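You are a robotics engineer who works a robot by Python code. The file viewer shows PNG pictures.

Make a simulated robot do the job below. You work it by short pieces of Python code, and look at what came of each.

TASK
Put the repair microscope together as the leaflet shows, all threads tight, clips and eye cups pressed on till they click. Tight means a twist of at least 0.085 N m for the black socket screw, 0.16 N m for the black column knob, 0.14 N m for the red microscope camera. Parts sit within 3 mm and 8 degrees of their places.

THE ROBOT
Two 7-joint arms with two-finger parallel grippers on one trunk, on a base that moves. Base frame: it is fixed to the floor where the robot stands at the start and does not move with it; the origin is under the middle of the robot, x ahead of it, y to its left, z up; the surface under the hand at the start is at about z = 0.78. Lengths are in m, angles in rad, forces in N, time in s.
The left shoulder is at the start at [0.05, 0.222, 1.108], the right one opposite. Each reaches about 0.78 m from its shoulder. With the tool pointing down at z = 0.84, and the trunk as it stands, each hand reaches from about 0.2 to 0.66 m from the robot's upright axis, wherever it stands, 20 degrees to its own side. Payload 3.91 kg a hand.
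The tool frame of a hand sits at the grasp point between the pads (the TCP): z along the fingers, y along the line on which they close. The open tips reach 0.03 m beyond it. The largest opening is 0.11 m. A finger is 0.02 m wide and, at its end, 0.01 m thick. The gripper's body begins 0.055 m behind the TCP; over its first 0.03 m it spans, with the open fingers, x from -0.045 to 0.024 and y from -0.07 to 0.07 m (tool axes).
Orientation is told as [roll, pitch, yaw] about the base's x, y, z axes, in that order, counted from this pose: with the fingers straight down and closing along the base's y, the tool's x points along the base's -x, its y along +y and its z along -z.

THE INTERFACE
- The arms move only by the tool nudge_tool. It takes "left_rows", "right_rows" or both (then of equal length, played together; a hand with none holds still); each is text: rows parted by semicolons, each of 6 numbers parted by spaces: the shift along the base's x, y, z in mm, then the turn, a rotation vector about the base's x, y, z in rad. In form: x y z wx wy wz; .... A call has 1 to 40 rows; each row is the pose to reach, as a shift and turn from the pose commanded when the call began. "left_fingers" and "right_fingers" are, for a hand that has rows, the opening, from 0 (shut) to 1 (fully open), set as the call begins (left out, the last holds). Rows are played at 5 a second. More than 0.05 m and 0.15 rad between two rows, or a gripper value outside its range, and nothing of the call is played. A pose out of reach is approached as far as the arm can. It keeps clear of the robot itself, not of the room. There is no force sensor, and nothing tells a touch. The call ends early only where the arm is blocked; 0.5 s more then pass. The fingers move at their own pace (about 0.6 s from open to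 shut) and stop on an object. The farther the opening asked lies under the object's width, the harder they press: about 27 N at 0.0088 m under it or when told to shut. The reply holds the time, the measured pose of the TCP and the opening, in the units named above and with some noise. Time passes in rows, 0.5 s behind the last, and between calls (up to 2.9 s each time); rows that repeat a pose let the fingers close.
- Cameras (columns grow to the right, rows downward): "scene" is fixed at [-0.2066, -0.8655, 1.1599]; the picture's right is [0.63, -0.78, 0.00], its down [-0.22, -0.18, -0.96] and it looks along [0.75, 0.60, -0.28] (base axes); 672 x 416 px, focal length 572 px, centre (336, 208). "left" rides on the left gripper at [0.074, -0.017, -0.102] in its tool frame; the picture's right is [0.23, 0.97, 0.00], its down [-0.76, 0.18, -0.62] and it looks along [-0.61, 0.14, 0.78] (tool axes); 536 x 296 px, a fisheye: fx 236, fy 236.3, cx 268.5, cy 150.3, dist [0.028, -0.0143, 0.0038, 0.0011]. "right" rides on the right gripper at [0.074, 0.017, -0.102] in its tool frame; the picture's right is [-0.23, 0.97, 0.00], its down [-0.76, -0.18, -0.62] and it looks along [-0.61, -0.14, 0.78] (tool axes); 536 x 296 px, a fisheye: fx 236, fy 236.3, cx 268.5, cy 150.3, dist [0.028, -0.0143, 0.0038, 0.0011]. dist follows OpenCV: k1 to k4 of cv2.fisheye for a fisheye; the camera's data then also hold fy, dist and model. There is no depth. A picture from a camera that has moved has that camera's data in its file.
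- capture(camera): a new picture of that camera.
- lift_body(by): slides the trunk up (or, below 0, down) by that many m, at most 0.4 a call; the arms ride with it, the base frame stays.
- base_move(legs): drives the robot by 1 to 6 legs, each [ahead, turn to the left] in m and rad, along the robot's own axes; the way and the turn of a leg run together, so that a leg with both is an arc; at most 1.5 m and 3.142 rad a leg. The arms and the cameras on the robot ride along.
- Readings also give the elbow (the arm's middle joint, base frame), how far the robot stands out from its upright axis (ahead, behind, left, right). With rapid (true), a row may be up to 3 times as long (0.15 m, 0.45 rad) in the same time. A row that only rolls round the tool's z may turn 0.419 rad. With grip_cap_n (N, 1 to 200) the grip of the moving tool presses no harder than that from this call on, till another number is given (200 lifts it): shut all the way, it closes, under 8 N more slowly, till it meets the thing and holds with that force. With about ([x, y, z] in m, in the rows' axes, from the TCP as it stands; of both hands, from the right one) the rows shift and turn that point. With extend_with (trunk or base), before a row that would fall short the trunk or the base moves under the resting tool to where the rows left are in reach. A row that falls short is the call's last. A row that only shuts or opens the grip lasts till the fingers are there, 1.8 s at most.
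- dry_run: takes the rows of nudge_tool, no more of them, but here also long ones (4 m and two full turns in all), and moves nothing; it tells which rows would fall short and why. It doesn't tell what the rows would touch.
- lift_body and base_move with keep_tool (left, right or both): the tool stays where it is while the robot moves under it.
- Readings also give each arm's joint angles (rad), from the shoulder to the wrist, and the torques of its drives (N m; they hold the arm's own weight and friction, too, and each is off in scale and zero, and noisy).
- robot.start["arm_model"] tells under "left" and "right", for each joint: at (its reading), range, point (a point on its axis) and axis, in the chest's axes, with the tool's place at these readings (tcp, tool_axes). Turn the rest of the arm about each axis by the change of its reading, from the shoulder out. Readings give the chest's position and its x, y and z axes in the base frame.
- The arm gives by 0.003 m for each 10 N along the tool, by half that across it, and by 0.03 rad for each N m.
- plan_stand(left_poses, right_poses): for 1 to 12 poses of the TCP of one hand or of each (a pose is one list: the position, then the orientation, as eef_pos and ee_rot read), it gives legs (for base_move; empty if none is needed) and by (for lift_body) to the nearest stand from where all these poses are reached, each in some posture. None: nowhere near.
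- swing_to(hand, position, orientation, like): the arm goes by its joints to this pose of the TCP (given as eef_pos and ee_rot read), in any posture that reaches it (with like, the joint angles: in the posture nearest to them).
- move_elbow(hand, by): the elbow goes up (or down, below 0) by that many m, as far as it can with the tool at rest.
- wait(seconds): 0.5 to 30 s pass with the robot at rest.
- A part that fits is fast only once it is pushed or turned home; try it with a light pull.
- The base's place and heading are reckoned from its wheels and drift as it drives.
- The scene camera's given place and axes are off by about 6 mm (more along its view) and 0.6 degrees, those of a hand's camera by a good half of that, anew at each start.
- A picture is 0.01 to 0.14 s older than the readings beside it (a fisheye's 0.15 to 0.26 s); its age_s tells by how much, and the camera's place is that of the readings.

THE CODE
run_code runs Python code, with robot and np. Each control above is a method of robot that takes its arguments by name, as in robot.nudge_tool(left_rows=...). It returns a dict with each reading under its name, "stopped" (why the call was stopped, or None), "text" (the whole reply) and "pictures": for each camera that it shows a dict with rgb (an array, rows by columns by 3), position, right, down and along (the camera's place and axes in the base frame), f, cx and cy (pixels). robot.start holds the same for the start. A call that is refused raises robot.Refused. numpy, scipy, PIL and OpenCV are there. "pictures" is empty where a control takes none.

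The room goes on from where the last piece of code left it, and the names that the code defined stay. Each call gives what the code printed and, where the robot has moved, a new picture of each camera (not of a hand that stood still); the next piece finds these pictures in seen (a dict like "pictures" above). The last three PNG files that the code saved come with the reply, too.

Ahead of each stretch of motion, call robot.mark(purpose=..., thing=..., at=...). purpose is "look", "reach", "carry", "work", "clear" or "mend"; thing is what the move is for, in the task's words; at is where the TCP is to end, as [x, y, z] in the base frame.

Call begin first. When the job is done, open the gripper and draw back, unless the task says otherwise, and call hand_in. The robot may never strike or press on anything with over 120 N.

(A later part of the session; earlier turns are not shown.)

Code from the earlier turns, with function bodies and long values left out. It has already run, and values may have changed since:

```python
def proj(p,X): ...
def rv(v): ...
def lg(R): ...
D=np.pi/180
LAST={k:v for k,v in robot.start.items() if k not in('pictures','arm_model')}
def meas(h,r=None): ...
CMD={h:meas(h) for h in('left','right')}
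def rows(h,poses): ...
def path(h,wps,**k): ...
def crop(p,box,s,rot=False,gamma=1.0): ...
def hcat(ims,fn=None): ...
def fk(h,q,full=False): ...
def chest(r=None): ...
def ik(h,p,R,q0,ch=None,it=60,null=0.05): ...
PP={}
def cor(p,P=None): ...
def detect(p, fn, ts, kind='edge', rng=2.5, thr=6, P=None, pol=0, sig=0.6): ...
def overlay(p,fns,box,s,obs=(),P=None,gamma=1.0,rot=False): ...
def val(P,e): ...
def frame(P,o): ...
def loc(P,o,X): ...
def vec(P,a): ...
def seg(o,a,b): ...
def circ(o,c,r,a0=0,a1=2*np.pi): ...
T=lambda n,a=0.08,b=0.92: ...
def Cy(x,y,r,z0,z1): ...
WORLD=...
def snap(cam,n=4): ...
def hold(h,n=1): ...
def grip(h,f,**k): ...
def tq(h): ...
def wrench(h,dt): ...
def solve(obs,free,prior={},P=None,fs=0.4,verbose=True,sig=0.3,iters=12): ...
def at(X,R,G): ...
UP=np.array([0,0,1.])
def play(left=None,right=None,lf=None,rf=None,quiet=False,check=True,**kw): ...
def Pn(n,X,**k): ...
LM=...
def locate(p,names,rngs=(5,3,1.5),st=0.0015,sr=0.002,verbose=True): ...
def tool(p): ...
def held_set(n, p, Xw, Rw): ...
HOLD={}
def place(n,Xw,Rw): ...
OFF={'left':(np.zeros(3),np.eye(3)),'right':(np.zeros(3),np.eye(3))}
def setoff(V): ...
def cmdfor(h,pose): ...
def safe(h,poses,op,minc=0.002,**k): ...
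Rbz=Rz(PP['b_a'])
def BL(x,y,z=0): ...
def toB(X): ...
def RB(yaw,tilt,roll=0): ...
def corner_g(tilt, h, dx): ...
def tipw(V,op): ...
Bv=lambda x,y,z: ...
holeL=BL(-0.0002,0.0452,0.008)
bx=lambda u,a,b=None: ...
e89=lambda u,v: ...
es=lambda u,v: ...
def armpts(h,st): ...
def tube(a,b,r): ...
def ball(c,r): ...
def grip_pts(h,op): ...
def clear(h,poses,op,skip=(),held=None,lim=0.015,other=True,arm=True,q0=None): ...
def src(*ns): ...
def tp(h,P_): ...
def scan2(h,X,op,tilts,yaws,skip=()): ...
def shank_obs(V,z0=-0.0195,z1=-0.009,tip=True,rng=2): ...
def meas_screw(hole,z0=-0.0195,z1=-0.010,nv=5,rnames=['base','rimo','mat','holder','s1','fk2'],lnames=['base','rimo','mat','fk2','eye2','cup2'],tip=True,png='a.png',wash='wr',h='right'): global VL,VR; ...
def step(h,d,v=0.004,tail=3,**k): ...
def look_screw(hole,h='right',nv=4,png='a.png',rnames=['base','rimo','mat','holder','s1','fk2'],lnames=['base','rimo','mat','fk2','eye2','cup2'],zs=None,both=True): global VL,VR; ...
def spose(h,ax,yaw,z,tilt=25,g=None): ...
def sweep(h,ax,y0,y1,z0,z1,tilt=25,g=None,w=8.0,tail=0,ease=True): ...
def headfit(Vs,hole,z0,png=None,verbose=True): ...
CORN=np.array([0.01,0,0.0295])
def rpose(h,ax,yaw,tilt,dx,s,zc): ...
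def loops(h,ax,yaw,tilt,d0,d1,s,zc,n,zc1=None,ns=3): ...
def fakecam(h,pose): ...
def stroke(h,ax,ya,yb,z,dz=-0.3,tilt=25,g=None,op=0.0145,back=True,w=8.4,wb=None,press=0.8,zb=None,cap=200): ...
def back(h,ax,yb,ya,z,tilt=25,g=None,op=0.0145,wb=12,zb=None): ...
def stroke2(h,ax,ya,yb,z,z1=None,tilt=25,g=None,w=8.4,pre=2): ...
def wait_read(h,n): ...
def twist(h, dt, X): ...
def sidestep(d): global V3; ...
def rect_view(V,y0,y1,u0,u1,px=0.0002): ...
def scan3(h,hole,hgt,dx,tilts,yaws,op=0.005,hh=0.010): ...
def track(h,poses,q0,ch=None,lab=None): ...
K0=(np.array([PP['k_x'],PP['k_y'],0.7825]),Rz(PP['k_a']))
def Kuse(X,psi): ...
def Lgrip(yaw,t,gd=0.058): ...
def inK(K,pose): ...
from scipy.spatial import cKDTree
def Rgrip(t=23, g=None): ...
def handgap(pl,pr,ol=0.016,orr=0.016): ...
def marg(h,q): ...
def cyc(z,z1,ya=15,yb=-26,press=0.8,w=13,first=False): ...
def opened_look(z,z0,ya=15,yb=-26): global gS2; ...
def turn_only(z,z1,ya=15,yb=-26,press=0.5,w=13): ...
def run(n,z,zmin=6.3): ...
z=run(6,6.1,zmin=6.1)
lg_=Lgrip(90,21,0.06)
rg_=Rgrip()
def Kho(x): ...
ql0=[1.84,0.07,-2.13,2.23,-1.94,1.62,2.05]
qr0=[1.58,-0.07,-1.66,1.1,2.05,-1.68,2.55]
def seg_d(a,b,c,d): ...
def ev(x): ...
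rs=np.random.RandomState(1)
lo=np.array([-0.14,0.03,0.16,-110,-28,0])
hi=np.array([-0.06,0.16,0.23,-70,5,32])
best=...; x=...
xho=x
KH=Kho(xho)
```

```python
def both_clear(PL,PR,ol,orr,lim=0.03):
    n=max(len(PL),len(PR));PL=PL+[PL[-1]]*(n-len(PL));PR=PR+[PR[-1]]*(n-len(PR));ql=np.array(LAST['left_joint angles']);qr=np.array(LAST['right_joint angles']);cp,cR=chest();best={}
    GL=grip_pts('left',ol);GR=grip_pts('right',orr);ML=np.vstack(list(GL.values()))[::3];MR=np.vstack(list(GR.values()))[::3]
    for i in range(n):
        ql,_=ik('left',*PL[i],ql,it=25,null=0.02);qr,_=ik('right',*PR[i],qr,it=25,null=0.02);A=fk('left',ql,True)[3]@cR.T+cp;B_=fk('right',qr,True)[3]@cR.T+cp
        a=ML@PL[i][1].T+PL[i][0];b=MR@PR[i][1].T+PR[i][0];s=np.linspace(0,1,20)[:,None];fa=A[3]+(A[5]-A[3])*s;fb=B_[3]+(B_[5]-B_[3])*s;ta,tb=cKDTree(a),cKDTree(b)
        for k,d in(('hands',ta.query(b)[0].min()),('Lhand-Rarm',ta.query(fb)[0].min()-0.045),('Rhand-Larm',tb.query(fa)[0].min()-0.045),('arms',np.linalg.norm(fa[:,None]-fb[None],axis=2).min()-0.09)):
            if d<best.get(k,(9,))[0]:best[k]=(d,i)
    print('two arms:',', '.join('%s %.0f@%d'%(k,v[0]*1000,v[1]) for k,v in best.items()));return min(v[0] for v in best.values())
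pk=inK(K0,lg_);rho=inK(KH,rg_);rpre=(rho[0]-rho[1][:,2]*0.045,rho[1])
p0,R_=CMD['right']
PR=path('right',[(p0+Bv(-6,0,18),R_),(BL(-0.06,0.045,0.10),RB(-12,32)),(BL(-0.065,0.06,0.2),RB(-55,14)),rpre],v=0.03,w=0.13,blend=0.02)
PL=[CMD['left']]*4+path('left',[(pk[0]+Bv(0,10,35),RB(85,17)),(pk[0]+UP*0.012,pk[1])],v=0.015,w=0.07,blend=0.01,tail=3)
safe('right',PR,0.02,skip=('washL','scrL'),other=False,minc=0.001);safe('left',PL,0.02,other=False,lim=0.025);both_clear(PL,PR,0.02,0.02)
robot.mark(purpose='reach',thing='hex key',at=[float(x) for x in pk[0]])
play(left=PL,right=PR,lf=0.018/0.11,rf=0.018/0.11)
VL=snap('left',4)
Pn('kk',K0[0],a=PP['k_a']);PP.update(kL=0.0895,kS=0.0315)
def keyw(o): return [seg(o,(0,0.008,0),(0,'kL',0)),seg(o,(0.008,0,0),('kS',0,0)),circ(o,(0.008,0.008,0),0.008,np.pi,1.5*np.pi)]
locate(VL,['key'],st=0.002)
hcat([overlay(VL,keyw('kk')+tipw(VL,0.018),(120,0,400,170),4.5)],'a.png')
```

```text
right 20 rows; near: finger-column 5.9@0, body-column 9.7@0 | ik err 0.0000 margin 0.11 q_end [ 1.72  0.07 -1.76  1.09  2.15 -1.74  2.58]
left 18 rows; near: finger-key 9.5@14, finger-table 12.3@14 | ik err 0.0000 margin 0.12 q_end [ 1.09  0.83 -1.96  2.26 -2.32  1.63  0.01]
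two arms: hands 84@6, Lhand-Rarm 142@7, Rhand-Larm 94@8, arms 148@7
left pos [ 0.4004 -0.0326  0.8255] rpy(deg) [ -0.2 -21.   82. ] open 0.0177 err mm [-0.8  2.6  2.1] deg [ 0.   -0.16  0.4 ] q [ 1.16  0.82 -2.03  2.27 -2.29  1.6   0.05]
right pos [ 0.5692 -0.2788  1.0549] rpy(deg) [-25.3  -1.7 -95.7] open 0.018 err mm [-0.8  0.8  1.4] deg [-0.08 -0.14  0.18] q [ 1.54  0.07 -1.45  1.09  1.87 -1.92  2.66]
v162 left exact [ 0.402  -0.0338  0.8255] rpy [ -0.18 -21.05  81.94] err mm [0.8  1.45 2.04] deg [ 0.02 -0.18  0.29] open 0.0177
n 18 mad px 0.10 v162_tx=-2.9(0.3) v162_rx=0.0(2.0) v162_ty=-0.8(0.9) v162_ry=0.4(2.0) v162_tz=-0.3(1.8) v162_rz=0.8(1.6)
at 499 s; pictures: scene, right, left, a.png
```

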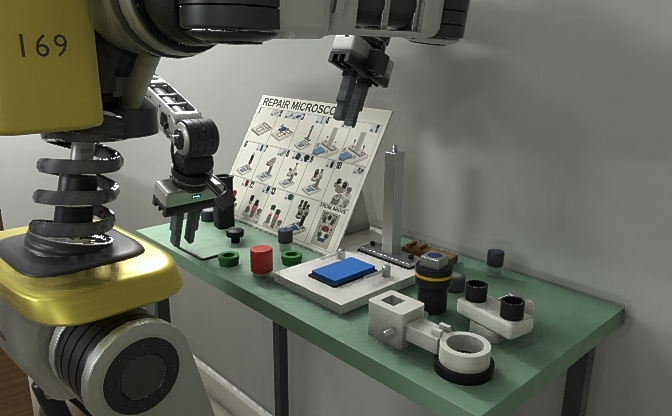

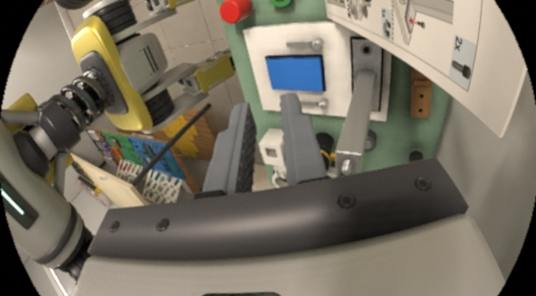

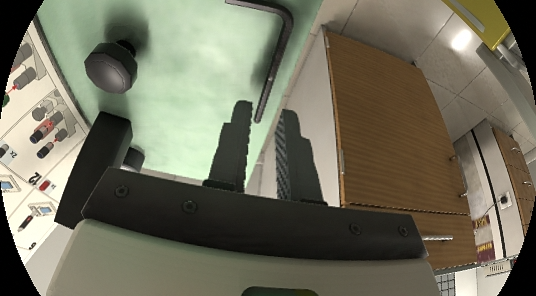

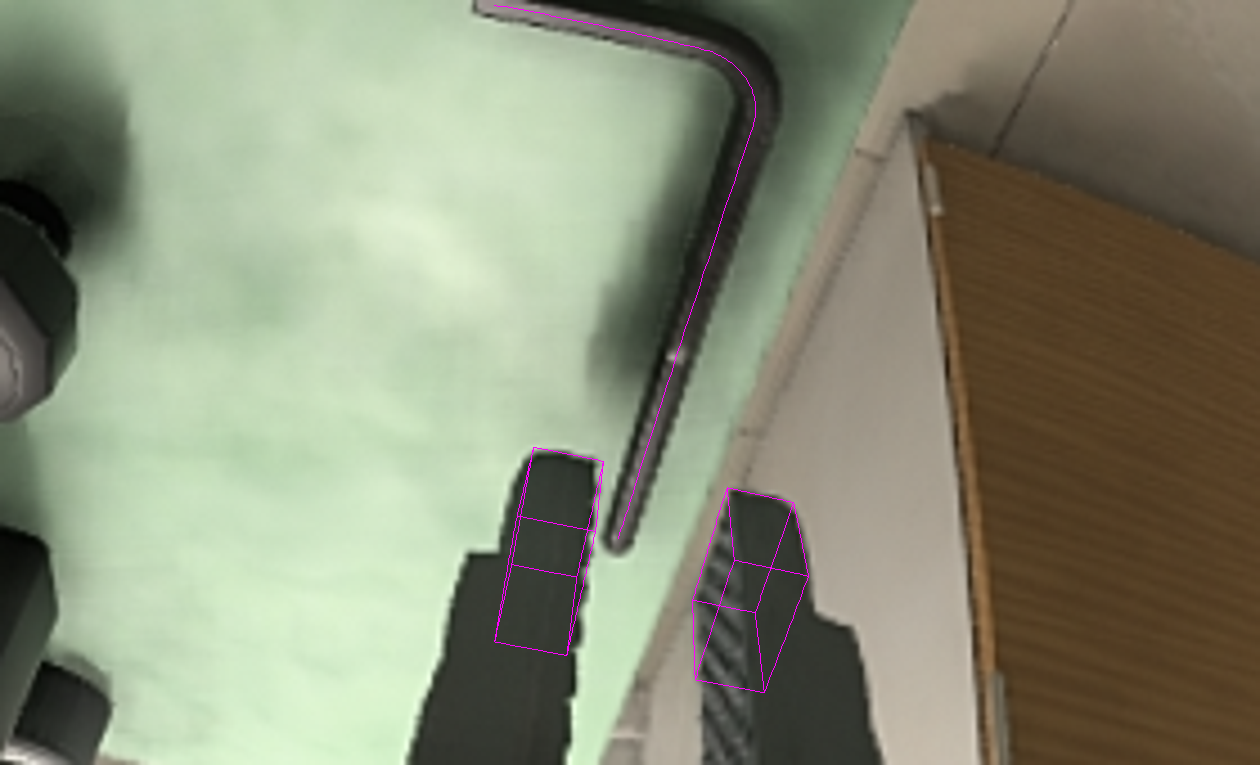

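```python
setoff(VL);t,R=tool(VL);print('hand-goal',np.round((t-pk[0])@Rbz*1000,1),OFF['left'][0]*1000,'corner z',(t+R@CORN)[2])
tqL0=tq('left')
c=cmdfor('left',(pk[0]+UP*0.000,pk[1]))
play(left=path('left',[c],v=0.005,tail=3),lf=0.013/0.11)
V=snap('left',4);locate(V,['key'],st=0.002);t,R=tool(V);print('hand-goal',np.round((t-pk[0])@Rbz*1000,1),'corner z',(t+R@CORN)[2],tq('left'),wrench('left',tq('left')-tqL0))
hcat([crop(V,(215,60,315,150),7,gamma=0.7),overlay(V,keyw('kk')+tipw(V,0.0135),(215,60,315,150),7,gamma=0.7)],'a.png')
S=snap('scene',6);u=proj(cor(S),pk[0]-UP*0.025);hcat([crop(S,bx(u,35,22),16)],'b.png')
```

```text
hand-goal [-2.3  0.3 13.8] [-2.2289  0.6041  1.7925] corner z 0.7940936228230705
left pos [ 0.4021 -0.0332  0.8114] rpy(deg) [  0.6 -21.1  81.2] open 0.0123 err mm [-1.3  2.6  1.8] deg [0.19 0.36 0.14] q [ 1.14  0.79 -2.03  2.22 -2.3   1.57  0.03]
v163 left exact [ 0.4029 -0.0339  0.8111] rpy [  0.67 -21.05  81.16] err mm [-0.5   1.92  1.48] deg [0.17 0.46 0.15] open 0.0123
n 13 mad px 0.16 v163_tx=-1.3(0.3) v163_rx=0.2(2.0) v163_ty=0.3(1.0) v163_ry=0.1(2.0) v163_tz=0.3(1.8) v163_rz=0.8(1.8)
hand-goal [ 0.1  1.6 -0. ] corner z 0.7802704750625904 [10.5   0.67  3.87  3.09 -0.21 -0.22  0.16] [-0.6  2.   1.6]
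at 500 s; pictures: scene, left, a.png, b.png
```

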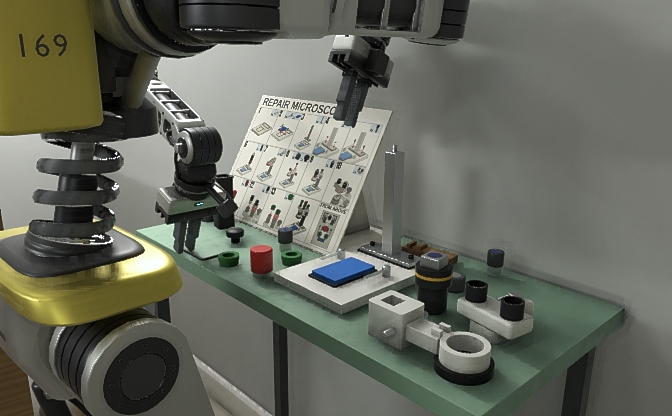

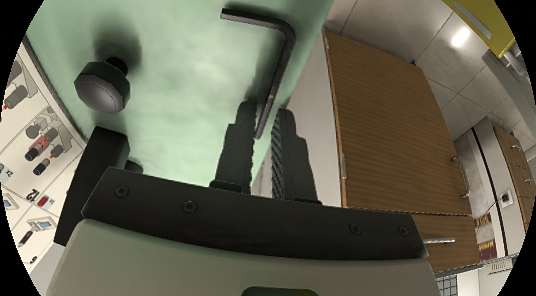

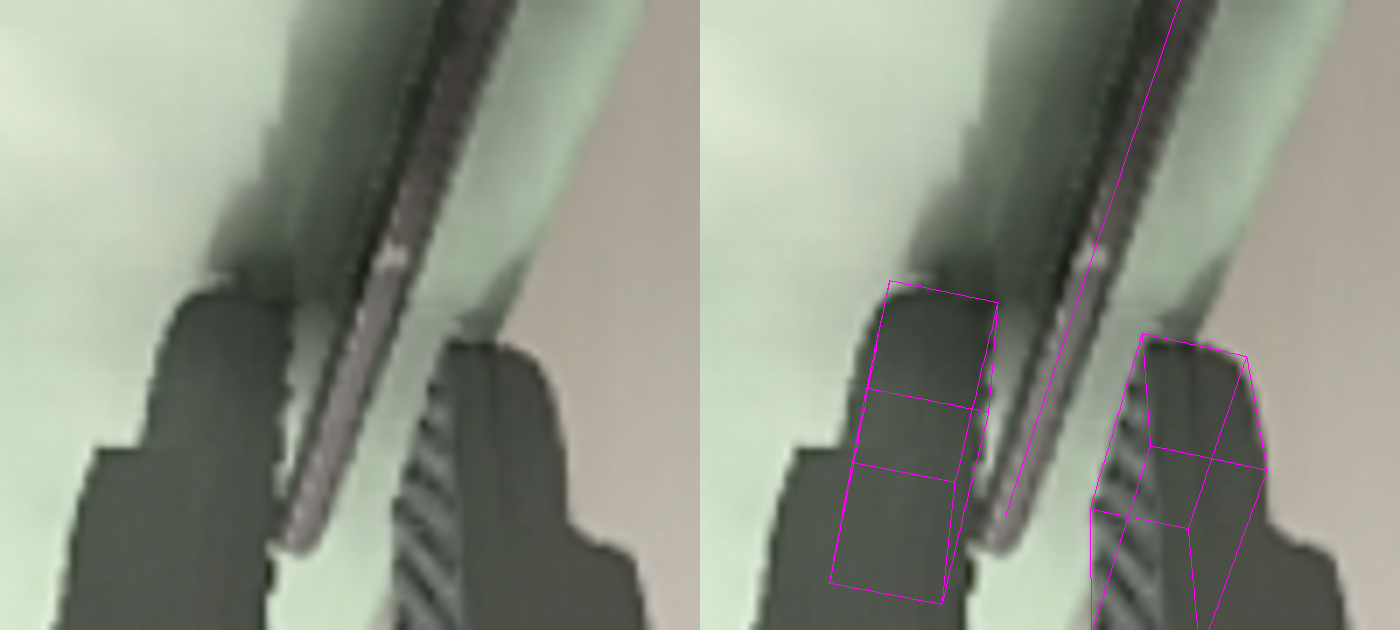

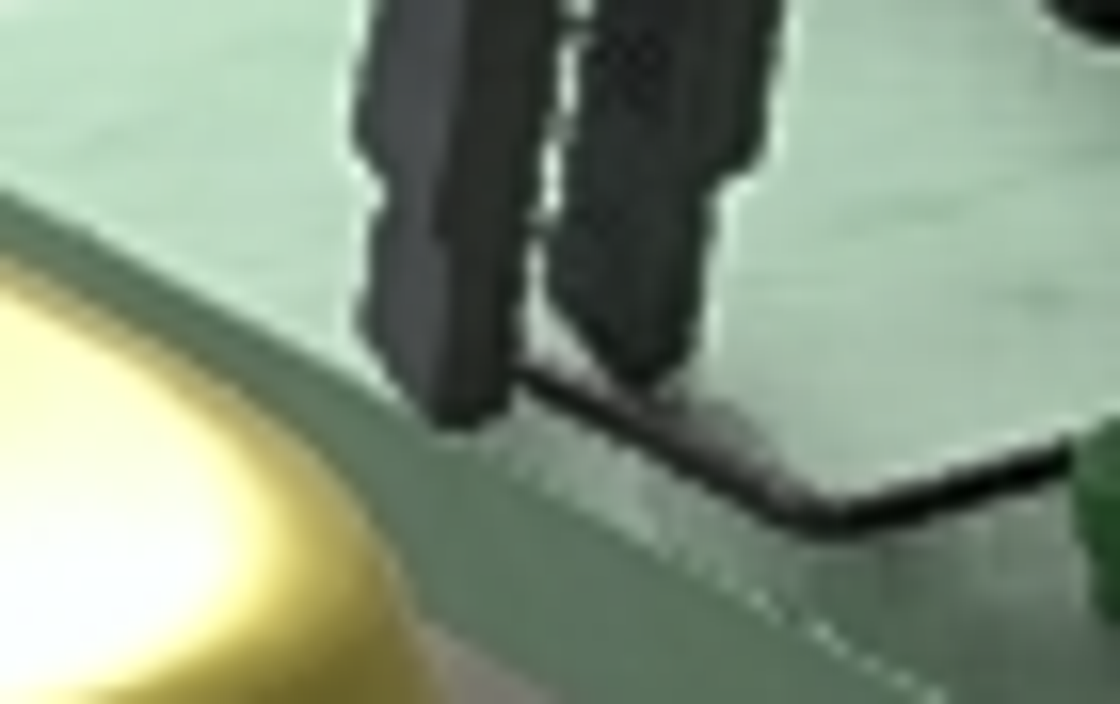

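```python
tqL1=tq('left');z1=meas('left')[0][2]
step('left',(0,0,-1.3),v=0.002,tail=2);print(wrench('left',tq('left')-tqL1),(meas('left')[0][2]-z1)*1000)
F_=wrench('left',tq('left')-tqL1)
V=snap('left',4);locate(V,['key'],st=0.002);t,R=tool(V);print('corner z',(t+R@CORN)[2])
if F_[2]>1.5:
    grip('left',0,grip_cap_n=200)
    V2=snap('left',4)
    hcat([crop(V,(205,0,315,150),5,gamma=0.7),crop(V2,(205,0,315,150),5,gamma=0.7)],'a.png')
```

```text
left pos [ 0.4021 -0.0333  0.8113] rpy(deg) [  0.5 -21.1  81.2] open 0.0123 err mm [-1.3  2.5  3. ] deg [0.18 0.31 0.18] q [ 1.14  0.79 -2.03  2.22 -2.3   1.57  0.03]
[0.3 0.6 4. ] -0.09999999999998899
v165 left exact [ 0.4029 -0.034   0.8111] rpy [  0.54 -21.08  81.2 ] err mm [-0.46  1.83  2.8 ] deg [0.18 0.34 0.15] open 0.0123
n 14 mad px 0.23 v165_tx=-1.3(0.3) v165_rx=0.1(2.0) v165_ty=0.2(1.0) v165_ry=0.1(2.0) v165_tz=0.2(1.8) v165_rz=0.7(1.8)
corner z 0.7802233403452324
left pos [ 0.4035 -0.0357  0.8121] rpy(deg) [  0.3 -21.4  81.4] open 0.0046 err mm [0.1 0.1 3.8] deg [0.43 0.06 0.27] q [ 1.14  0.79 -2.03  2.22 -2.31  1.57  0.04]
v166 left exact [ 0.4037 -0.0348  0.8111] rpy [  0.17 -21.17  81.34] err mm [0.27 0.97 2.75] deg [ 0.21 -0.02  0.15] open 0.0046
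at 502 s; pictures: scene, left, a.png
```

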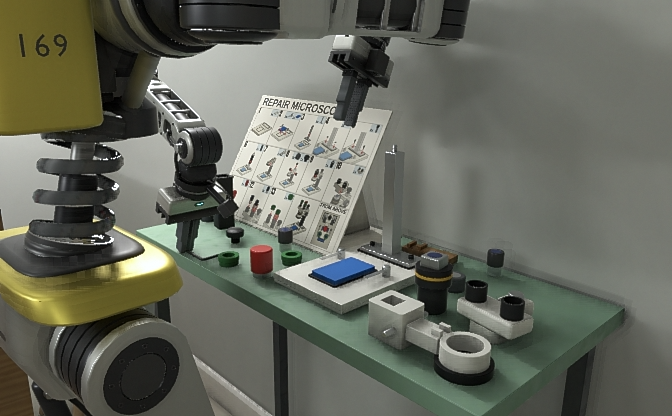

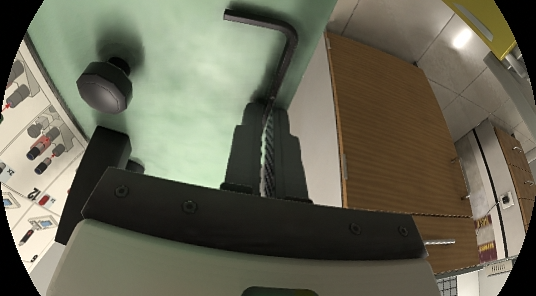

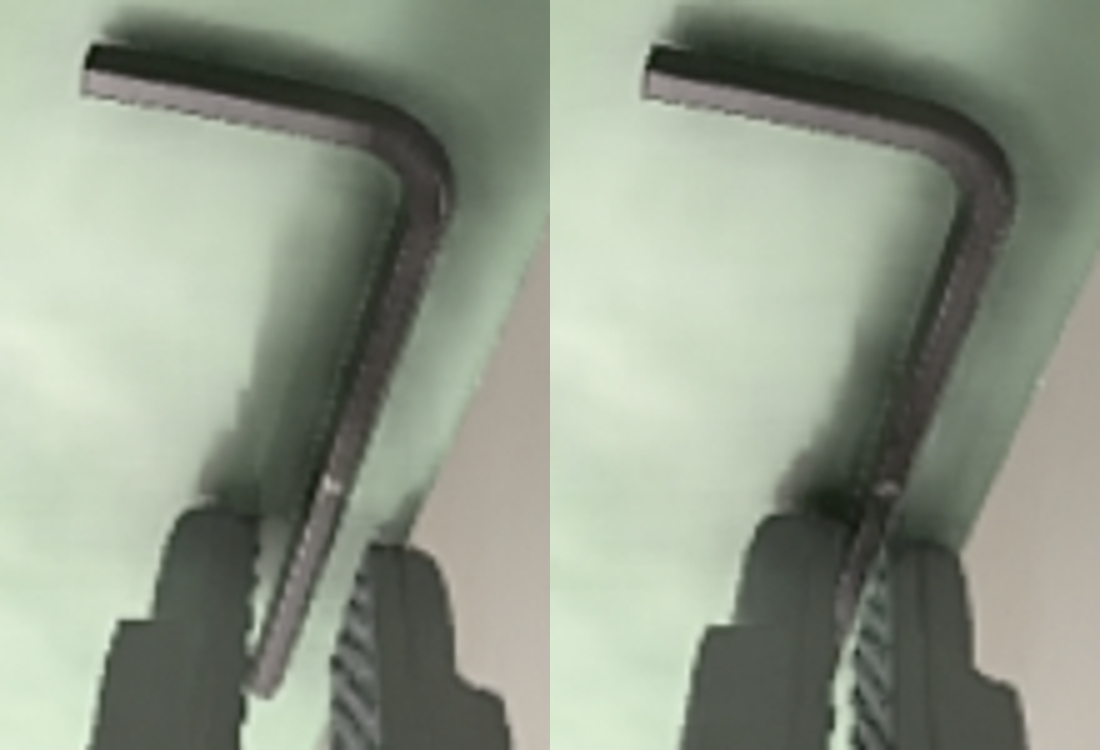

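```python
KPICK=CMD['left'];VK0=V2;WORLD.pop('key')
lho=inK(KH,lg_);p0,R_=CMD['left']
robot.mark(purpose='carry',thing='hex key',at=[float(x) for x in lho[0]])
play(left=path('left',[(p0+UP*0.025,R_),(p0+Bv(15,-5,60),R_)],v=0.016,blend=0.01,tail=3))
V3=snap('left',4)
hcat([crop(V2,(205,0,315,150),5,gamma=0.7),crop(V3,(205,0,315,150),5,gamma=0.7)],'a.png')
S=snap('scene',6);u=proj(cor(S),CMD['left'][0]-UP*0.025);hcat([crop(S,bx(u,45,28),13)],'b.png')
```

```text
left pos [ 0.4173 -0.0421  0.8691] rpy(deg) [  0.6 -21.3  81.4] open 0.0046 err mm [-0.2  0.9  0.8] deg [0.36 0.34 0.32] q [ 1.26  0.82 -1.93  2.33 -2.14  1.68  0.01]
v167 left exact [ 0.4172 -0.0427  0.8707] rpy [  0.43 -21.19  81.31] err mm [-0.33  0.29  2.37] deg [0.27 0.21 0.22] open 0.0046
at 504 s; pictures: scene, left, a.png, b.png
```

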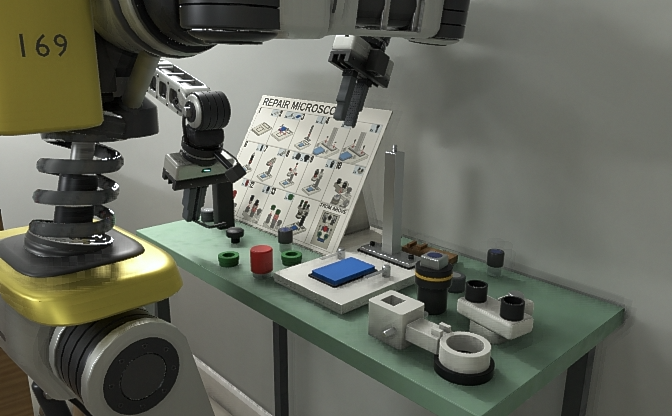

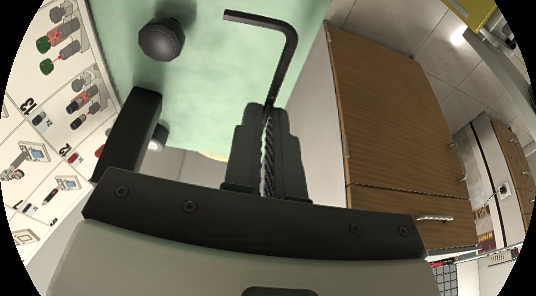

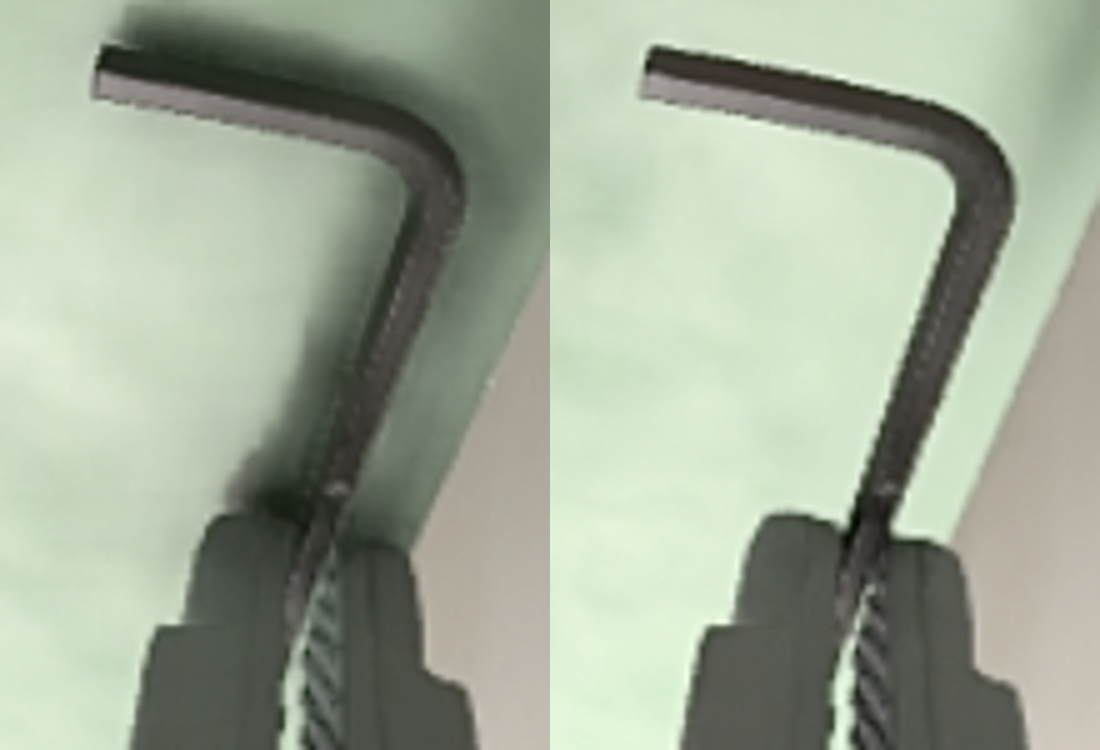

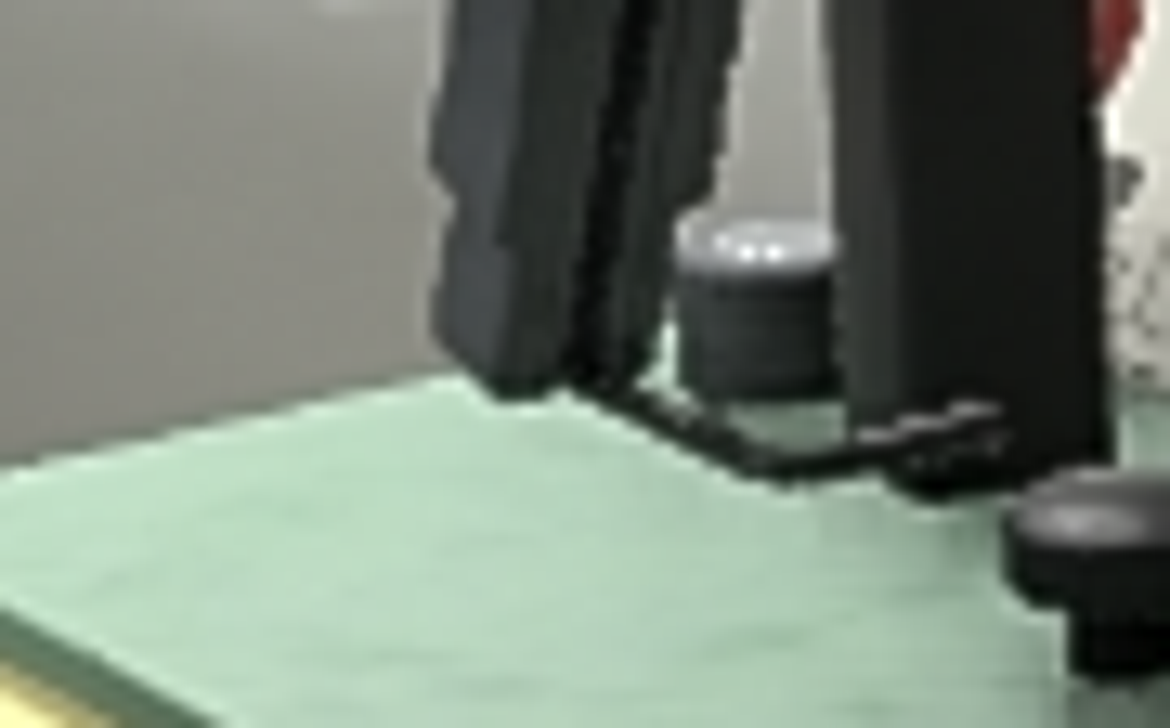

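```python
locate(V2,['key'],st=0.002,sr=0.001);held_set('keyL',V2,K0[0],K0[1]);print(HOLD['keyL'][0],-lg_[1].T@lg_[0],np.round(lg(HOLD['keyL'][1]@lg_[1])/D,2))
PP.update(kL=0.0925,kS=0.0335)
def keypts(n):
    g,Rg=HOLD[n];X=np.vstack([np.linspace([0,0,0],[0,0.0925,0],20),np.linspace([0,0,0],[0.0335,0,0],8)]);return g+X@Rg.T
lho=place('keyL',*KH);c=(lho[0]-np.array([-0.0008,0.0005,0.0015]),lho[1])
p0,R_=CMD['left']
mid=(p0+(c[0]-p0)*0.45+Bv(0,15,15),rv(lg(c[1]@R_.T)*0.45)@R_)
PL=path('left',[mid,c],v=0.025,w=0.12,blend=0.03,tail=3)
safe('left',PL,0.005,held=keypts('keyL'),lim=0.03);both_clear(PL,[CMD['right']],0.005,0.018)
play(left=PL)
VL=snap('left',4);VR=snap('right',4)
hcat([crop(VL,(0,0,536,296),2)],'a.png');hcat([crop(VR,(0,0,536,296),2)],'b.png')
```

```text
n 9 mad px 0.29 v166_tx=-2.3(0.2) v166_rx=-0.1(1.0) v166_ty=-2.2(1.0) v166_ry=0.1(1.0) v166_tz=-1.1(1.7) v166_rz=0.0(1.0)
[0.0612 0.0002 0.0058] [ 0.0634 -0.      0.0067] [ 0.08  0.16 -0.23]
left 19 rows; near:  | ik err 0.0000 margin 0.10 q_end [ 1.72 -0.02 -2.13  2.14 -2.29  1.62  2.  ]
two arms: hands 51@15, Lhand-Rarm 127@15, Rhand-Larm 97@15, arms 156@18
left pos [ 0.4926 -0.2598  0.9537] rpy(deg) [-24.5  39.  147.6] open 0.0046 err mm [-2.3  1.8  0.9] deg [-0.33  0.17 -0.04] q [ 1.41  0.14 -1.91  2.14 -2.52  1.86  1.74]
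v169 left exact [ 0.4941 -0.2598  0.9537] rpy [-24.47  39.   147.46] err mm [-0.79  1.8   0.89] deg [-0.36  0.21 -0.21] open 0.0046
v170 right exact [ 0.5705 -0.277   1.0539] rpy [-25.25  -1.71 -95.56] err mm [0.49 2.56 0.47] deg [-0.13 -0.15  0.31] open 0.018
at 508 s; pictures: scene, left, a.png, b.png
```

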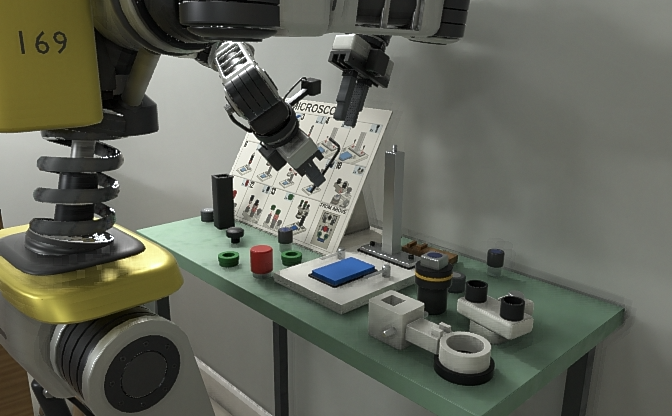

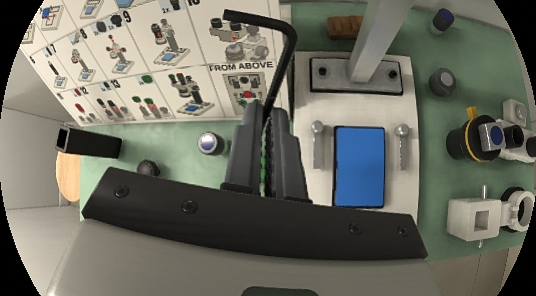

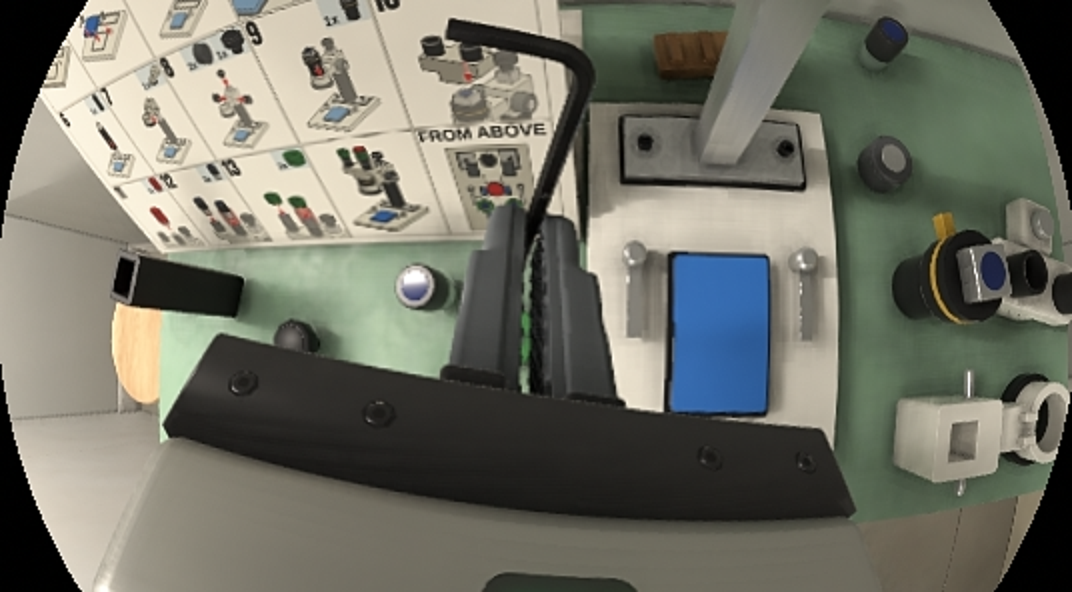

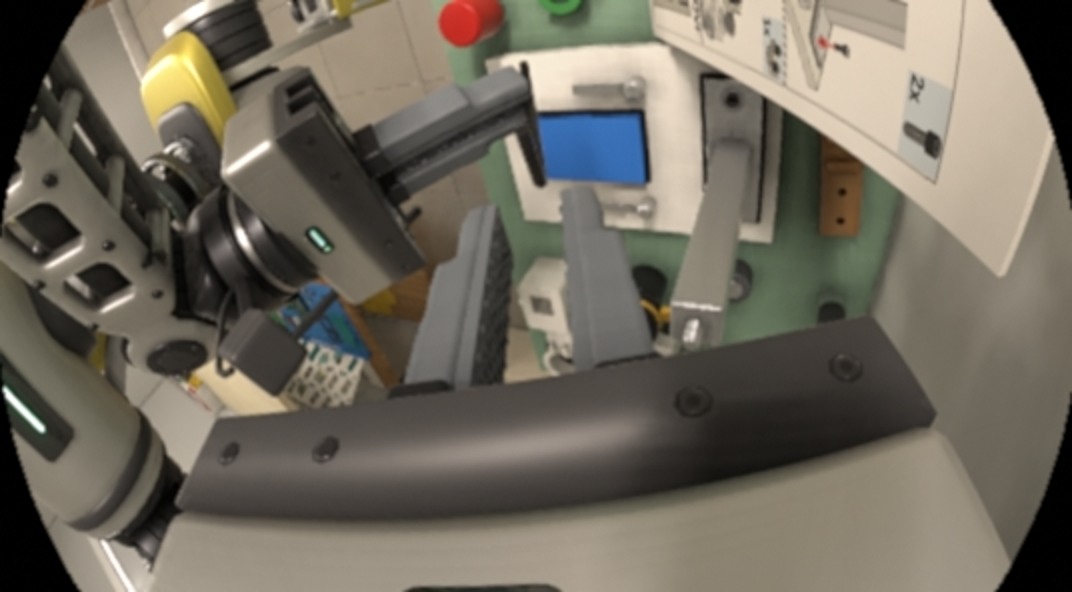

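```python
LM_key=LM.pop('key',None) or LM_key
locate(VL,['base','rimo','mat','fk2','eye2','eye1','zoom','holder']);locate(VR,['base','rimo','mat','red','holder'])
setoff(VL);setoff(VR);print(OFF['left'][0]*1000,OFF['right'][0]*1000)
def setframe(n,pose):
    # store a full pose as a free frame n
    t,R=pose;FR[n]=R;PP.update({n+'_x':t[0],n+'_y':t[1],n+'_z':t[2],n+'_u':0.,n+'_v':0.,n+'_w':0.})
FR=globals().get('FR',{})
def ff(n): return lambda P:(np.array([P[n+'_x'],P[n+'_y'],P[n+'_z']]),FR[n]@rv([P[n+'_u'],P[n+'_v'],P[n+'_w']]))
def heldpose(V,n):
    t,R=tool(V);g,Rg=HOLD[n];return t+R@g,R@Rg
Kn=heldpose(VL,'keyL');setframe('ky',Kn)
F=keyw(ff('ky'))
u=proj(cor(VR),Kn[0])
hcat([overlay(VL,F,(210,0,320,130),5.5,gamma=0.7),overlay(VR,F+tipw(VR,0.0185),(215,15,325,145),5.5,gamma=0.6)],'a.png')
```

```text
n 225 mad px 0.26 v169_tx=-0.5(0.3) v169_rx=-0.1(1.1) v169_ty=-1.2(0.4) v169_ry=5.7(0.9) v169_tz=-2.0(0.2) v169_rz=2.6(0.6)
n 188 mad px 0.31 v170_tx=-1.6(0.5) v170_rx=-0.6(1.4) v170_ty=-4.2(0.5) v170_ry=0.9(1.3) v170_tz=-2.1(0.4) v170_rz=3.7(0.9)
[-2.1183  0.6186 -1.2233] [-0.9209 -1.934  -1.5489]
at 508 s; pictures: a.png
```

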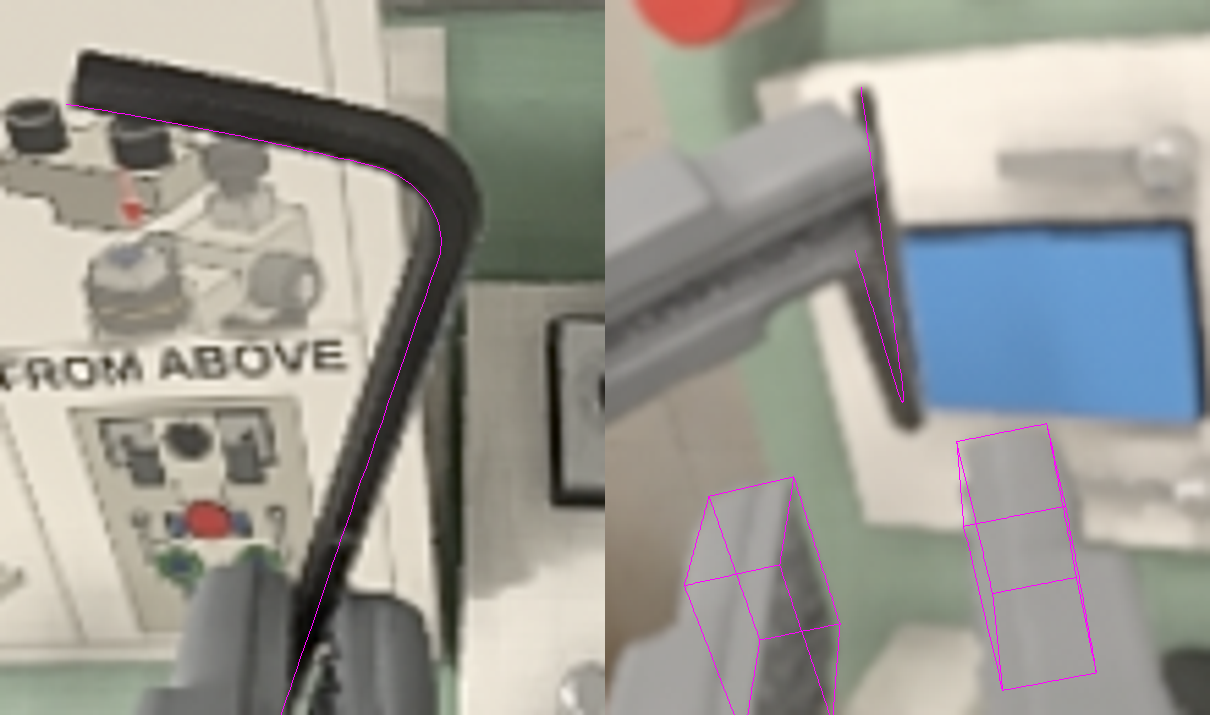

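```python
def rod_sil(o,a,b,r,side):
    def f(P,t,q):
        A,B_=loc(P,o,vec(P,a)),loc(P,o,vec(P,b));X=A+(B_-A)*t[:,None];d=(B_-A)/np.linalg.norm(B_-A);n=np.cross(d,X-q['position']);n/=np.linalg.norm(n,axis=1,keepdims=True);return X+side*val(P,r)*n
    return f
def circ3(o,c,r,e1,e2,which=None,half=np.pi):
    e1=np.array(e1,float);e2=np.array(e2,float)
    def f(P,t,q):
        tt,R=frame(P,o) if isinstance(o,str) else o(P);cc=vec(P,c);e=R.T@(q['position']-tt)-cc;a=np.arctan2(e@e2,e@e1)+(np.pi if which=='far' else 0)+half*(2*t-1)
        return loc(P,o,cc+val(P,r)*(np.cos(a)[:,None]*e1+np.sin(a)[:,None]*e2))
    return f
PP.update(kr=0.0027)
o=ff('ky');FREE=lambda n:[n+'_'+a for a in'xyzuvw']
t_,R_k=Kn;setframe('ky',(t_+R_k@[0,-0.0023,0],R_k))
for rng in(3,2,1.2):
    O=[]
    for s in(1,-1):
        O+=[detect(VL,rod_sil(o,(0,0.012,0),(0,0.05,0),'kr',s),T(12),'edge',rng,8),detect(VL,rod_sil(o,(0.011,0,0),(0.032,0,0),'kr',s),T(10),'edge',rng,8)]
        O+=[detect(VR,rod_sil(o,(0,0.075,0),(0,0.088,0),'kr',s),T(3),'edge',rng,8)]
    O+=[detect(VR,rod_sil(o,(0,0.008,0),(0,0.06,0),'kr',s),T(12),'edge',rng,8) for s in(1,-1) if (proj(cor(VR),rod_sil(o,(0,0.008,0),(0,0.06,0),'kr',s)(PP,T(1),cor(VR)))-proj(cor(VR),rod_sil(o,(0,0.008,0),(0,0.06,0),'kr',-s)(PP,T(1),cor(VR))))[0,0]>0]
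    O+=[detect(VR,rod_sil(o,(0.01,0,0),(0.03,0,0),'kr',s),T(8),'edge',rng,8) for s in(1,-1) if (proj(cor(VR),rod_sil(o,(0.01,0,0),(0.03,0,0),'kr',s)(PP,T(1),cor(VR)))-proj(cor(VR),rod_sil(o,(0.01,0,0),(0.03,0,0),'kr',-s)(PP,T(1),cor(VR))))[0,0]<0]
    solve(O,FREE('ky')+['kr'],{'ky_u':(0,0.01),'ky_v':(0,0.02),'ky_w':(0,0.005),'ky_x':(PP['ky_x'],0.002),'ky_y':(PP['ky_y'],0.002),'ky_z':(PP['ky_z'],0.002)})
Kn=o(PP);held_set('keyL',VL,*Kn);print(HOLD['keyL'][0]);t,R=tool(VR);print('key corner in right tool',(Kn[0]-t)@R*1000,'goal',-rg_[1].T@rg_[0]*1000,np.round(lg(R.T@Kn[1]@rg_[1])/D,2))
F=keyw(o)
hcat([overlay(VL,F,(210,0,320,130),5.5,gamma=0.7,obs=O),overlay(VR,F+tipw(VR,0.0185),(215,15,325,145),5.5,gamma=0.6,obs=O)],'a.png')
```

```text
n 70 mad px 0.23 ky_x=538.4(0.1) ky_y=-287.1(0.1) ky_z=987.8(0.1) ky_u=3.5(2.7) ky_v=-12.4(6.2) ky_w=-1.2(2.9) kr=2.5(0.0)
n 69 mad px 0.20 ky_x=538.5(0.1) ky_y=-287.1(0.1) ky_z=987.8(0.1) ky_u=3.7(2.7) ky_v=-13.2(6.2) ky_w=-0.6(2.9) kr=2.5(0.0)
n 67 mad px 0.19 ky_x=538.5(0.1) ky_y=-287.1(0.1) ky_z=987.8(0.1) ky_u=4.3(2.7) ky_v=-13.7(6.1) ky_w=-0.7(2.9) kr=2.5(0.0)
[ 0.0636 -0.0002  0.0052]
key corner in right tool [-6.3908  0.4354 71.0056] goal [-8.44    0.     27.0069] [ 0.55  0.04 -0.2 ]
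at 508 s; pictures: a.png
```

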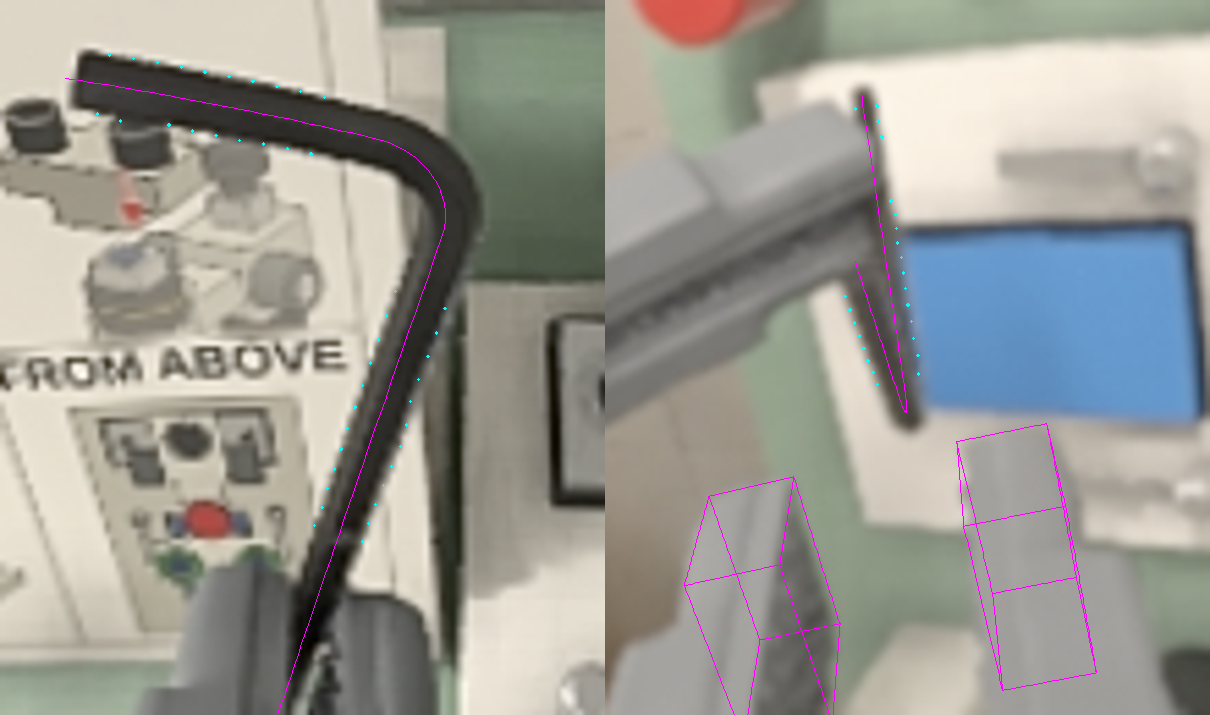

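```python
gK=corner_g(23,0.0125,0.015);rg_=Rgrip();rho=inK(Kn,rg_)
print(handgap(tool(VL),rho,0.005,0.018))
c=cmdfor('right',rho)
robot.mark(purpose='reach',thing='hex key',at=[float(x) for x in rho[0]])
play(right=path('right',[c],v=0.012,tail=3))
VL=snap('left',4);VR=snap('right',4)
locate(VL,['base','rimo','mat','fk2','eye2','eye1','zoom','holder'],verbose=False);locate(VR,['base','rimo','mat','red','holder'],verbose=False)
Kn=heldpose(VL,'keyL');setframe('ky',Kn);t,R=tool(VR);print('key corner in right tool',(Kn[0]-t)@R*1000,'goal',gK*1000)
hcat([overlay(VL,F+tipw(VR,0.0185),(200,0,330,130),5,gamma=0.7),overlay(VR,F+tipw(VR,0.0185),(210,15,330,145),5,gamma=0.6)],'a.png')
```

```text
[(22, 'cam', 'body'), (35, 'finger', 'finger'), (51, 'body', 'finger')]
right pos [ 0.5522 -0.2761  1.0123] rpy(deg) [-25.6  -1.5 -95.7] open 0.018 err mm [1.6 0.7 1.8] deg [-0.06 -0.41 -0.03] q [ 1.54  0.12 -1.6   1.2   1.94 -1.76  2.68]
v171 left exact [ 0.4942 -0.2596  0.9537] rpy [-24.45  38.97 147.44] err mm [-0.75  2.    0.88] deg [-0.35  0.24 -0.23] open 0.0046
v172 right exact [ 0.5508 -0.2747  1.0108] rpy [-25.58  -1.38 -95.58] err mm [0.21 2.14 0.31] deg [ 0.06 -0.39  0.12] open 0.018
key corner in right tool [-8.8061 -0.0046 23.7449] goal [-8.6917  0.     23.8547]
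at 509 s; pictures: scene, right, a.png
```

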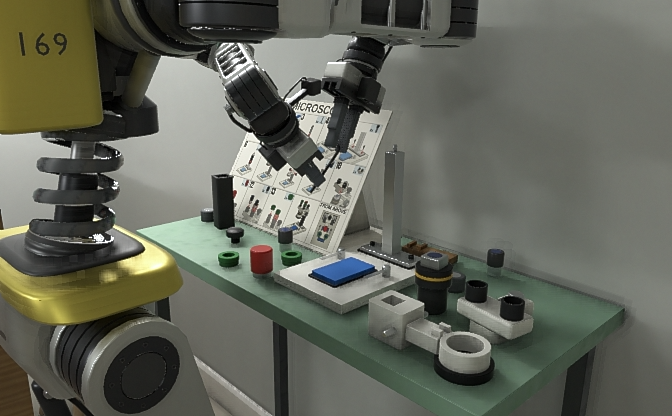

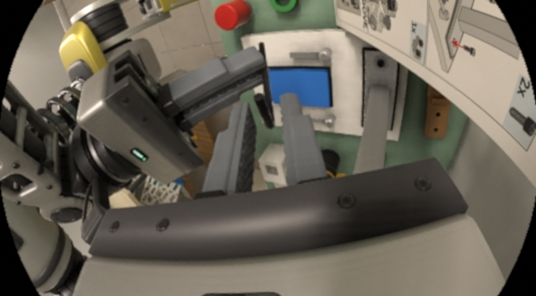

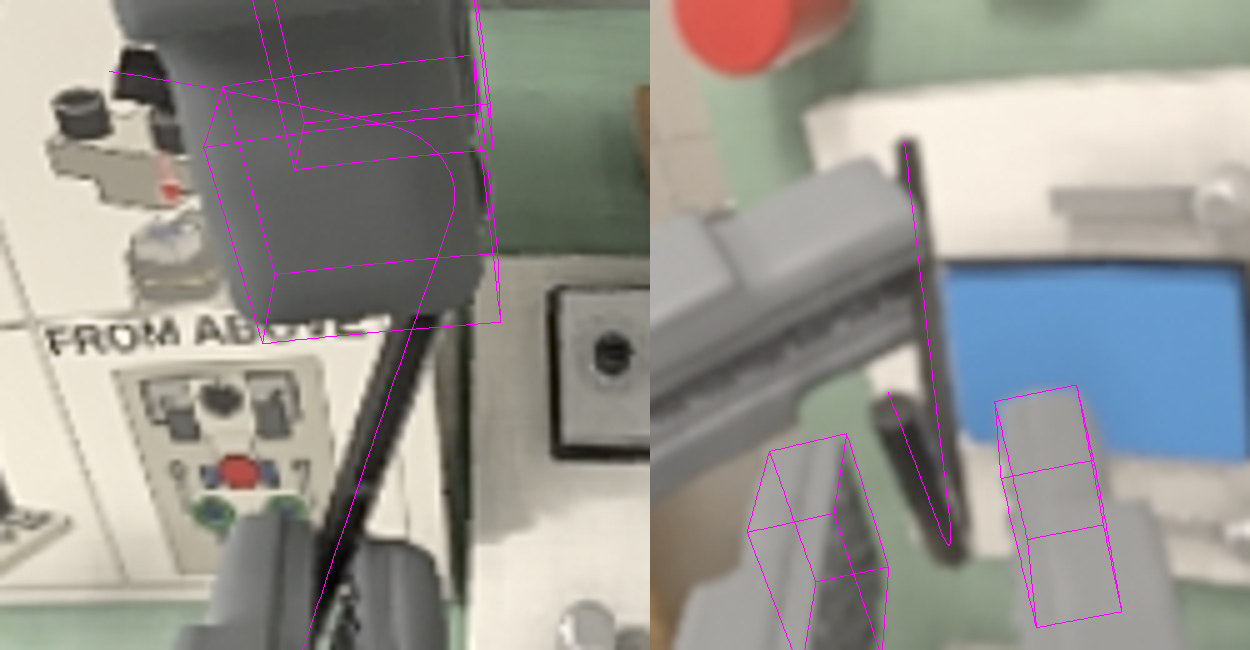

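```python
LHO=CMD['left'];RHO=CMD['right']
play(right=hold('right',1),rf=0,grip_cap_n=200);print(LAST['right_opening'])
assert 0.003<LAST['right_opening']<0.007
p0,R_=LHO;Lback=(p0-R_[:,2]*0.03+Bv(-40,45,-25),R_)
PL=[LHO]*2+path('left',[(p0-R_[:,2]*0.022,R_),Lback],v=0.018,blend=0.008,tail=3)
clear('left',PL[4:],0.016,lim=0.04)
for y in(3,-35,-70):
    q_=clear('right',[at(holeL+UP*0.097,RB(y,23),gK)],0.005,other=Lback,lim=0.04,q0=[1.36,0.24,-1.7,1.69,0.97,-1.58,1.99])
print(toB(Lback[0]))
print(robot.dry_run(left_rows=rows('left',PL))['text'])
```

```text
right pos [ 0.5524 -0.276   1.0123] rpy(deg) [-25.8  -1.8 -95.7] open 0.0044 err mm [1.8 0.8 1.8] deg [-0.31 -0.09  0.02] q [ 1.54  0.11 -1.61  1.19  1.94 -1.76  2.68]
0.0044
left 8 rows; near:  | ik err 0.0000 margin 0.14 q_end [ 1.73 -0.04 -2.21  2.37 -2.3   1.73  2.24]
right 1 rows; near: body-column 1.8@0, finger-column 14.7@0, finger-leaflet 27.3@0, cam-otherhand 31.2@0, wrist-otherhand 37.9@0, forearm-otherhand 39.3@0 | ik err 0.0000 margin 0.64 q_end [ 1.39  0.38 -1.73  1.83  0.94 -1.37  1.54]
right 1 rows; near: body-column 17.8@0, finger-column 20.7@0, finger-leaflet 22.9@0, body-leaflet 32.9@0, cam-otherhand 33.7@0, wrist-otherhand 36.8@0 | ik err 0.0000 margin 0.37 q_end [ 1.36  0.19 -1.69  1.61  1.01 -1.63  2.12]
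right 1 rows; near: body-leaflet 7.3@0, finger-leaflet 14.9@0, finger-column 25.4@0, body-column 28.1@0 | ik err 0.0000 margin 0.21 q_end [ 1.32  0.05 -1.61  1.32  1.11 -1.8   2.54]
[-0.1673  0.1269  0.1515]
every row is in reach
at 510 s; pictures: scene, right
```

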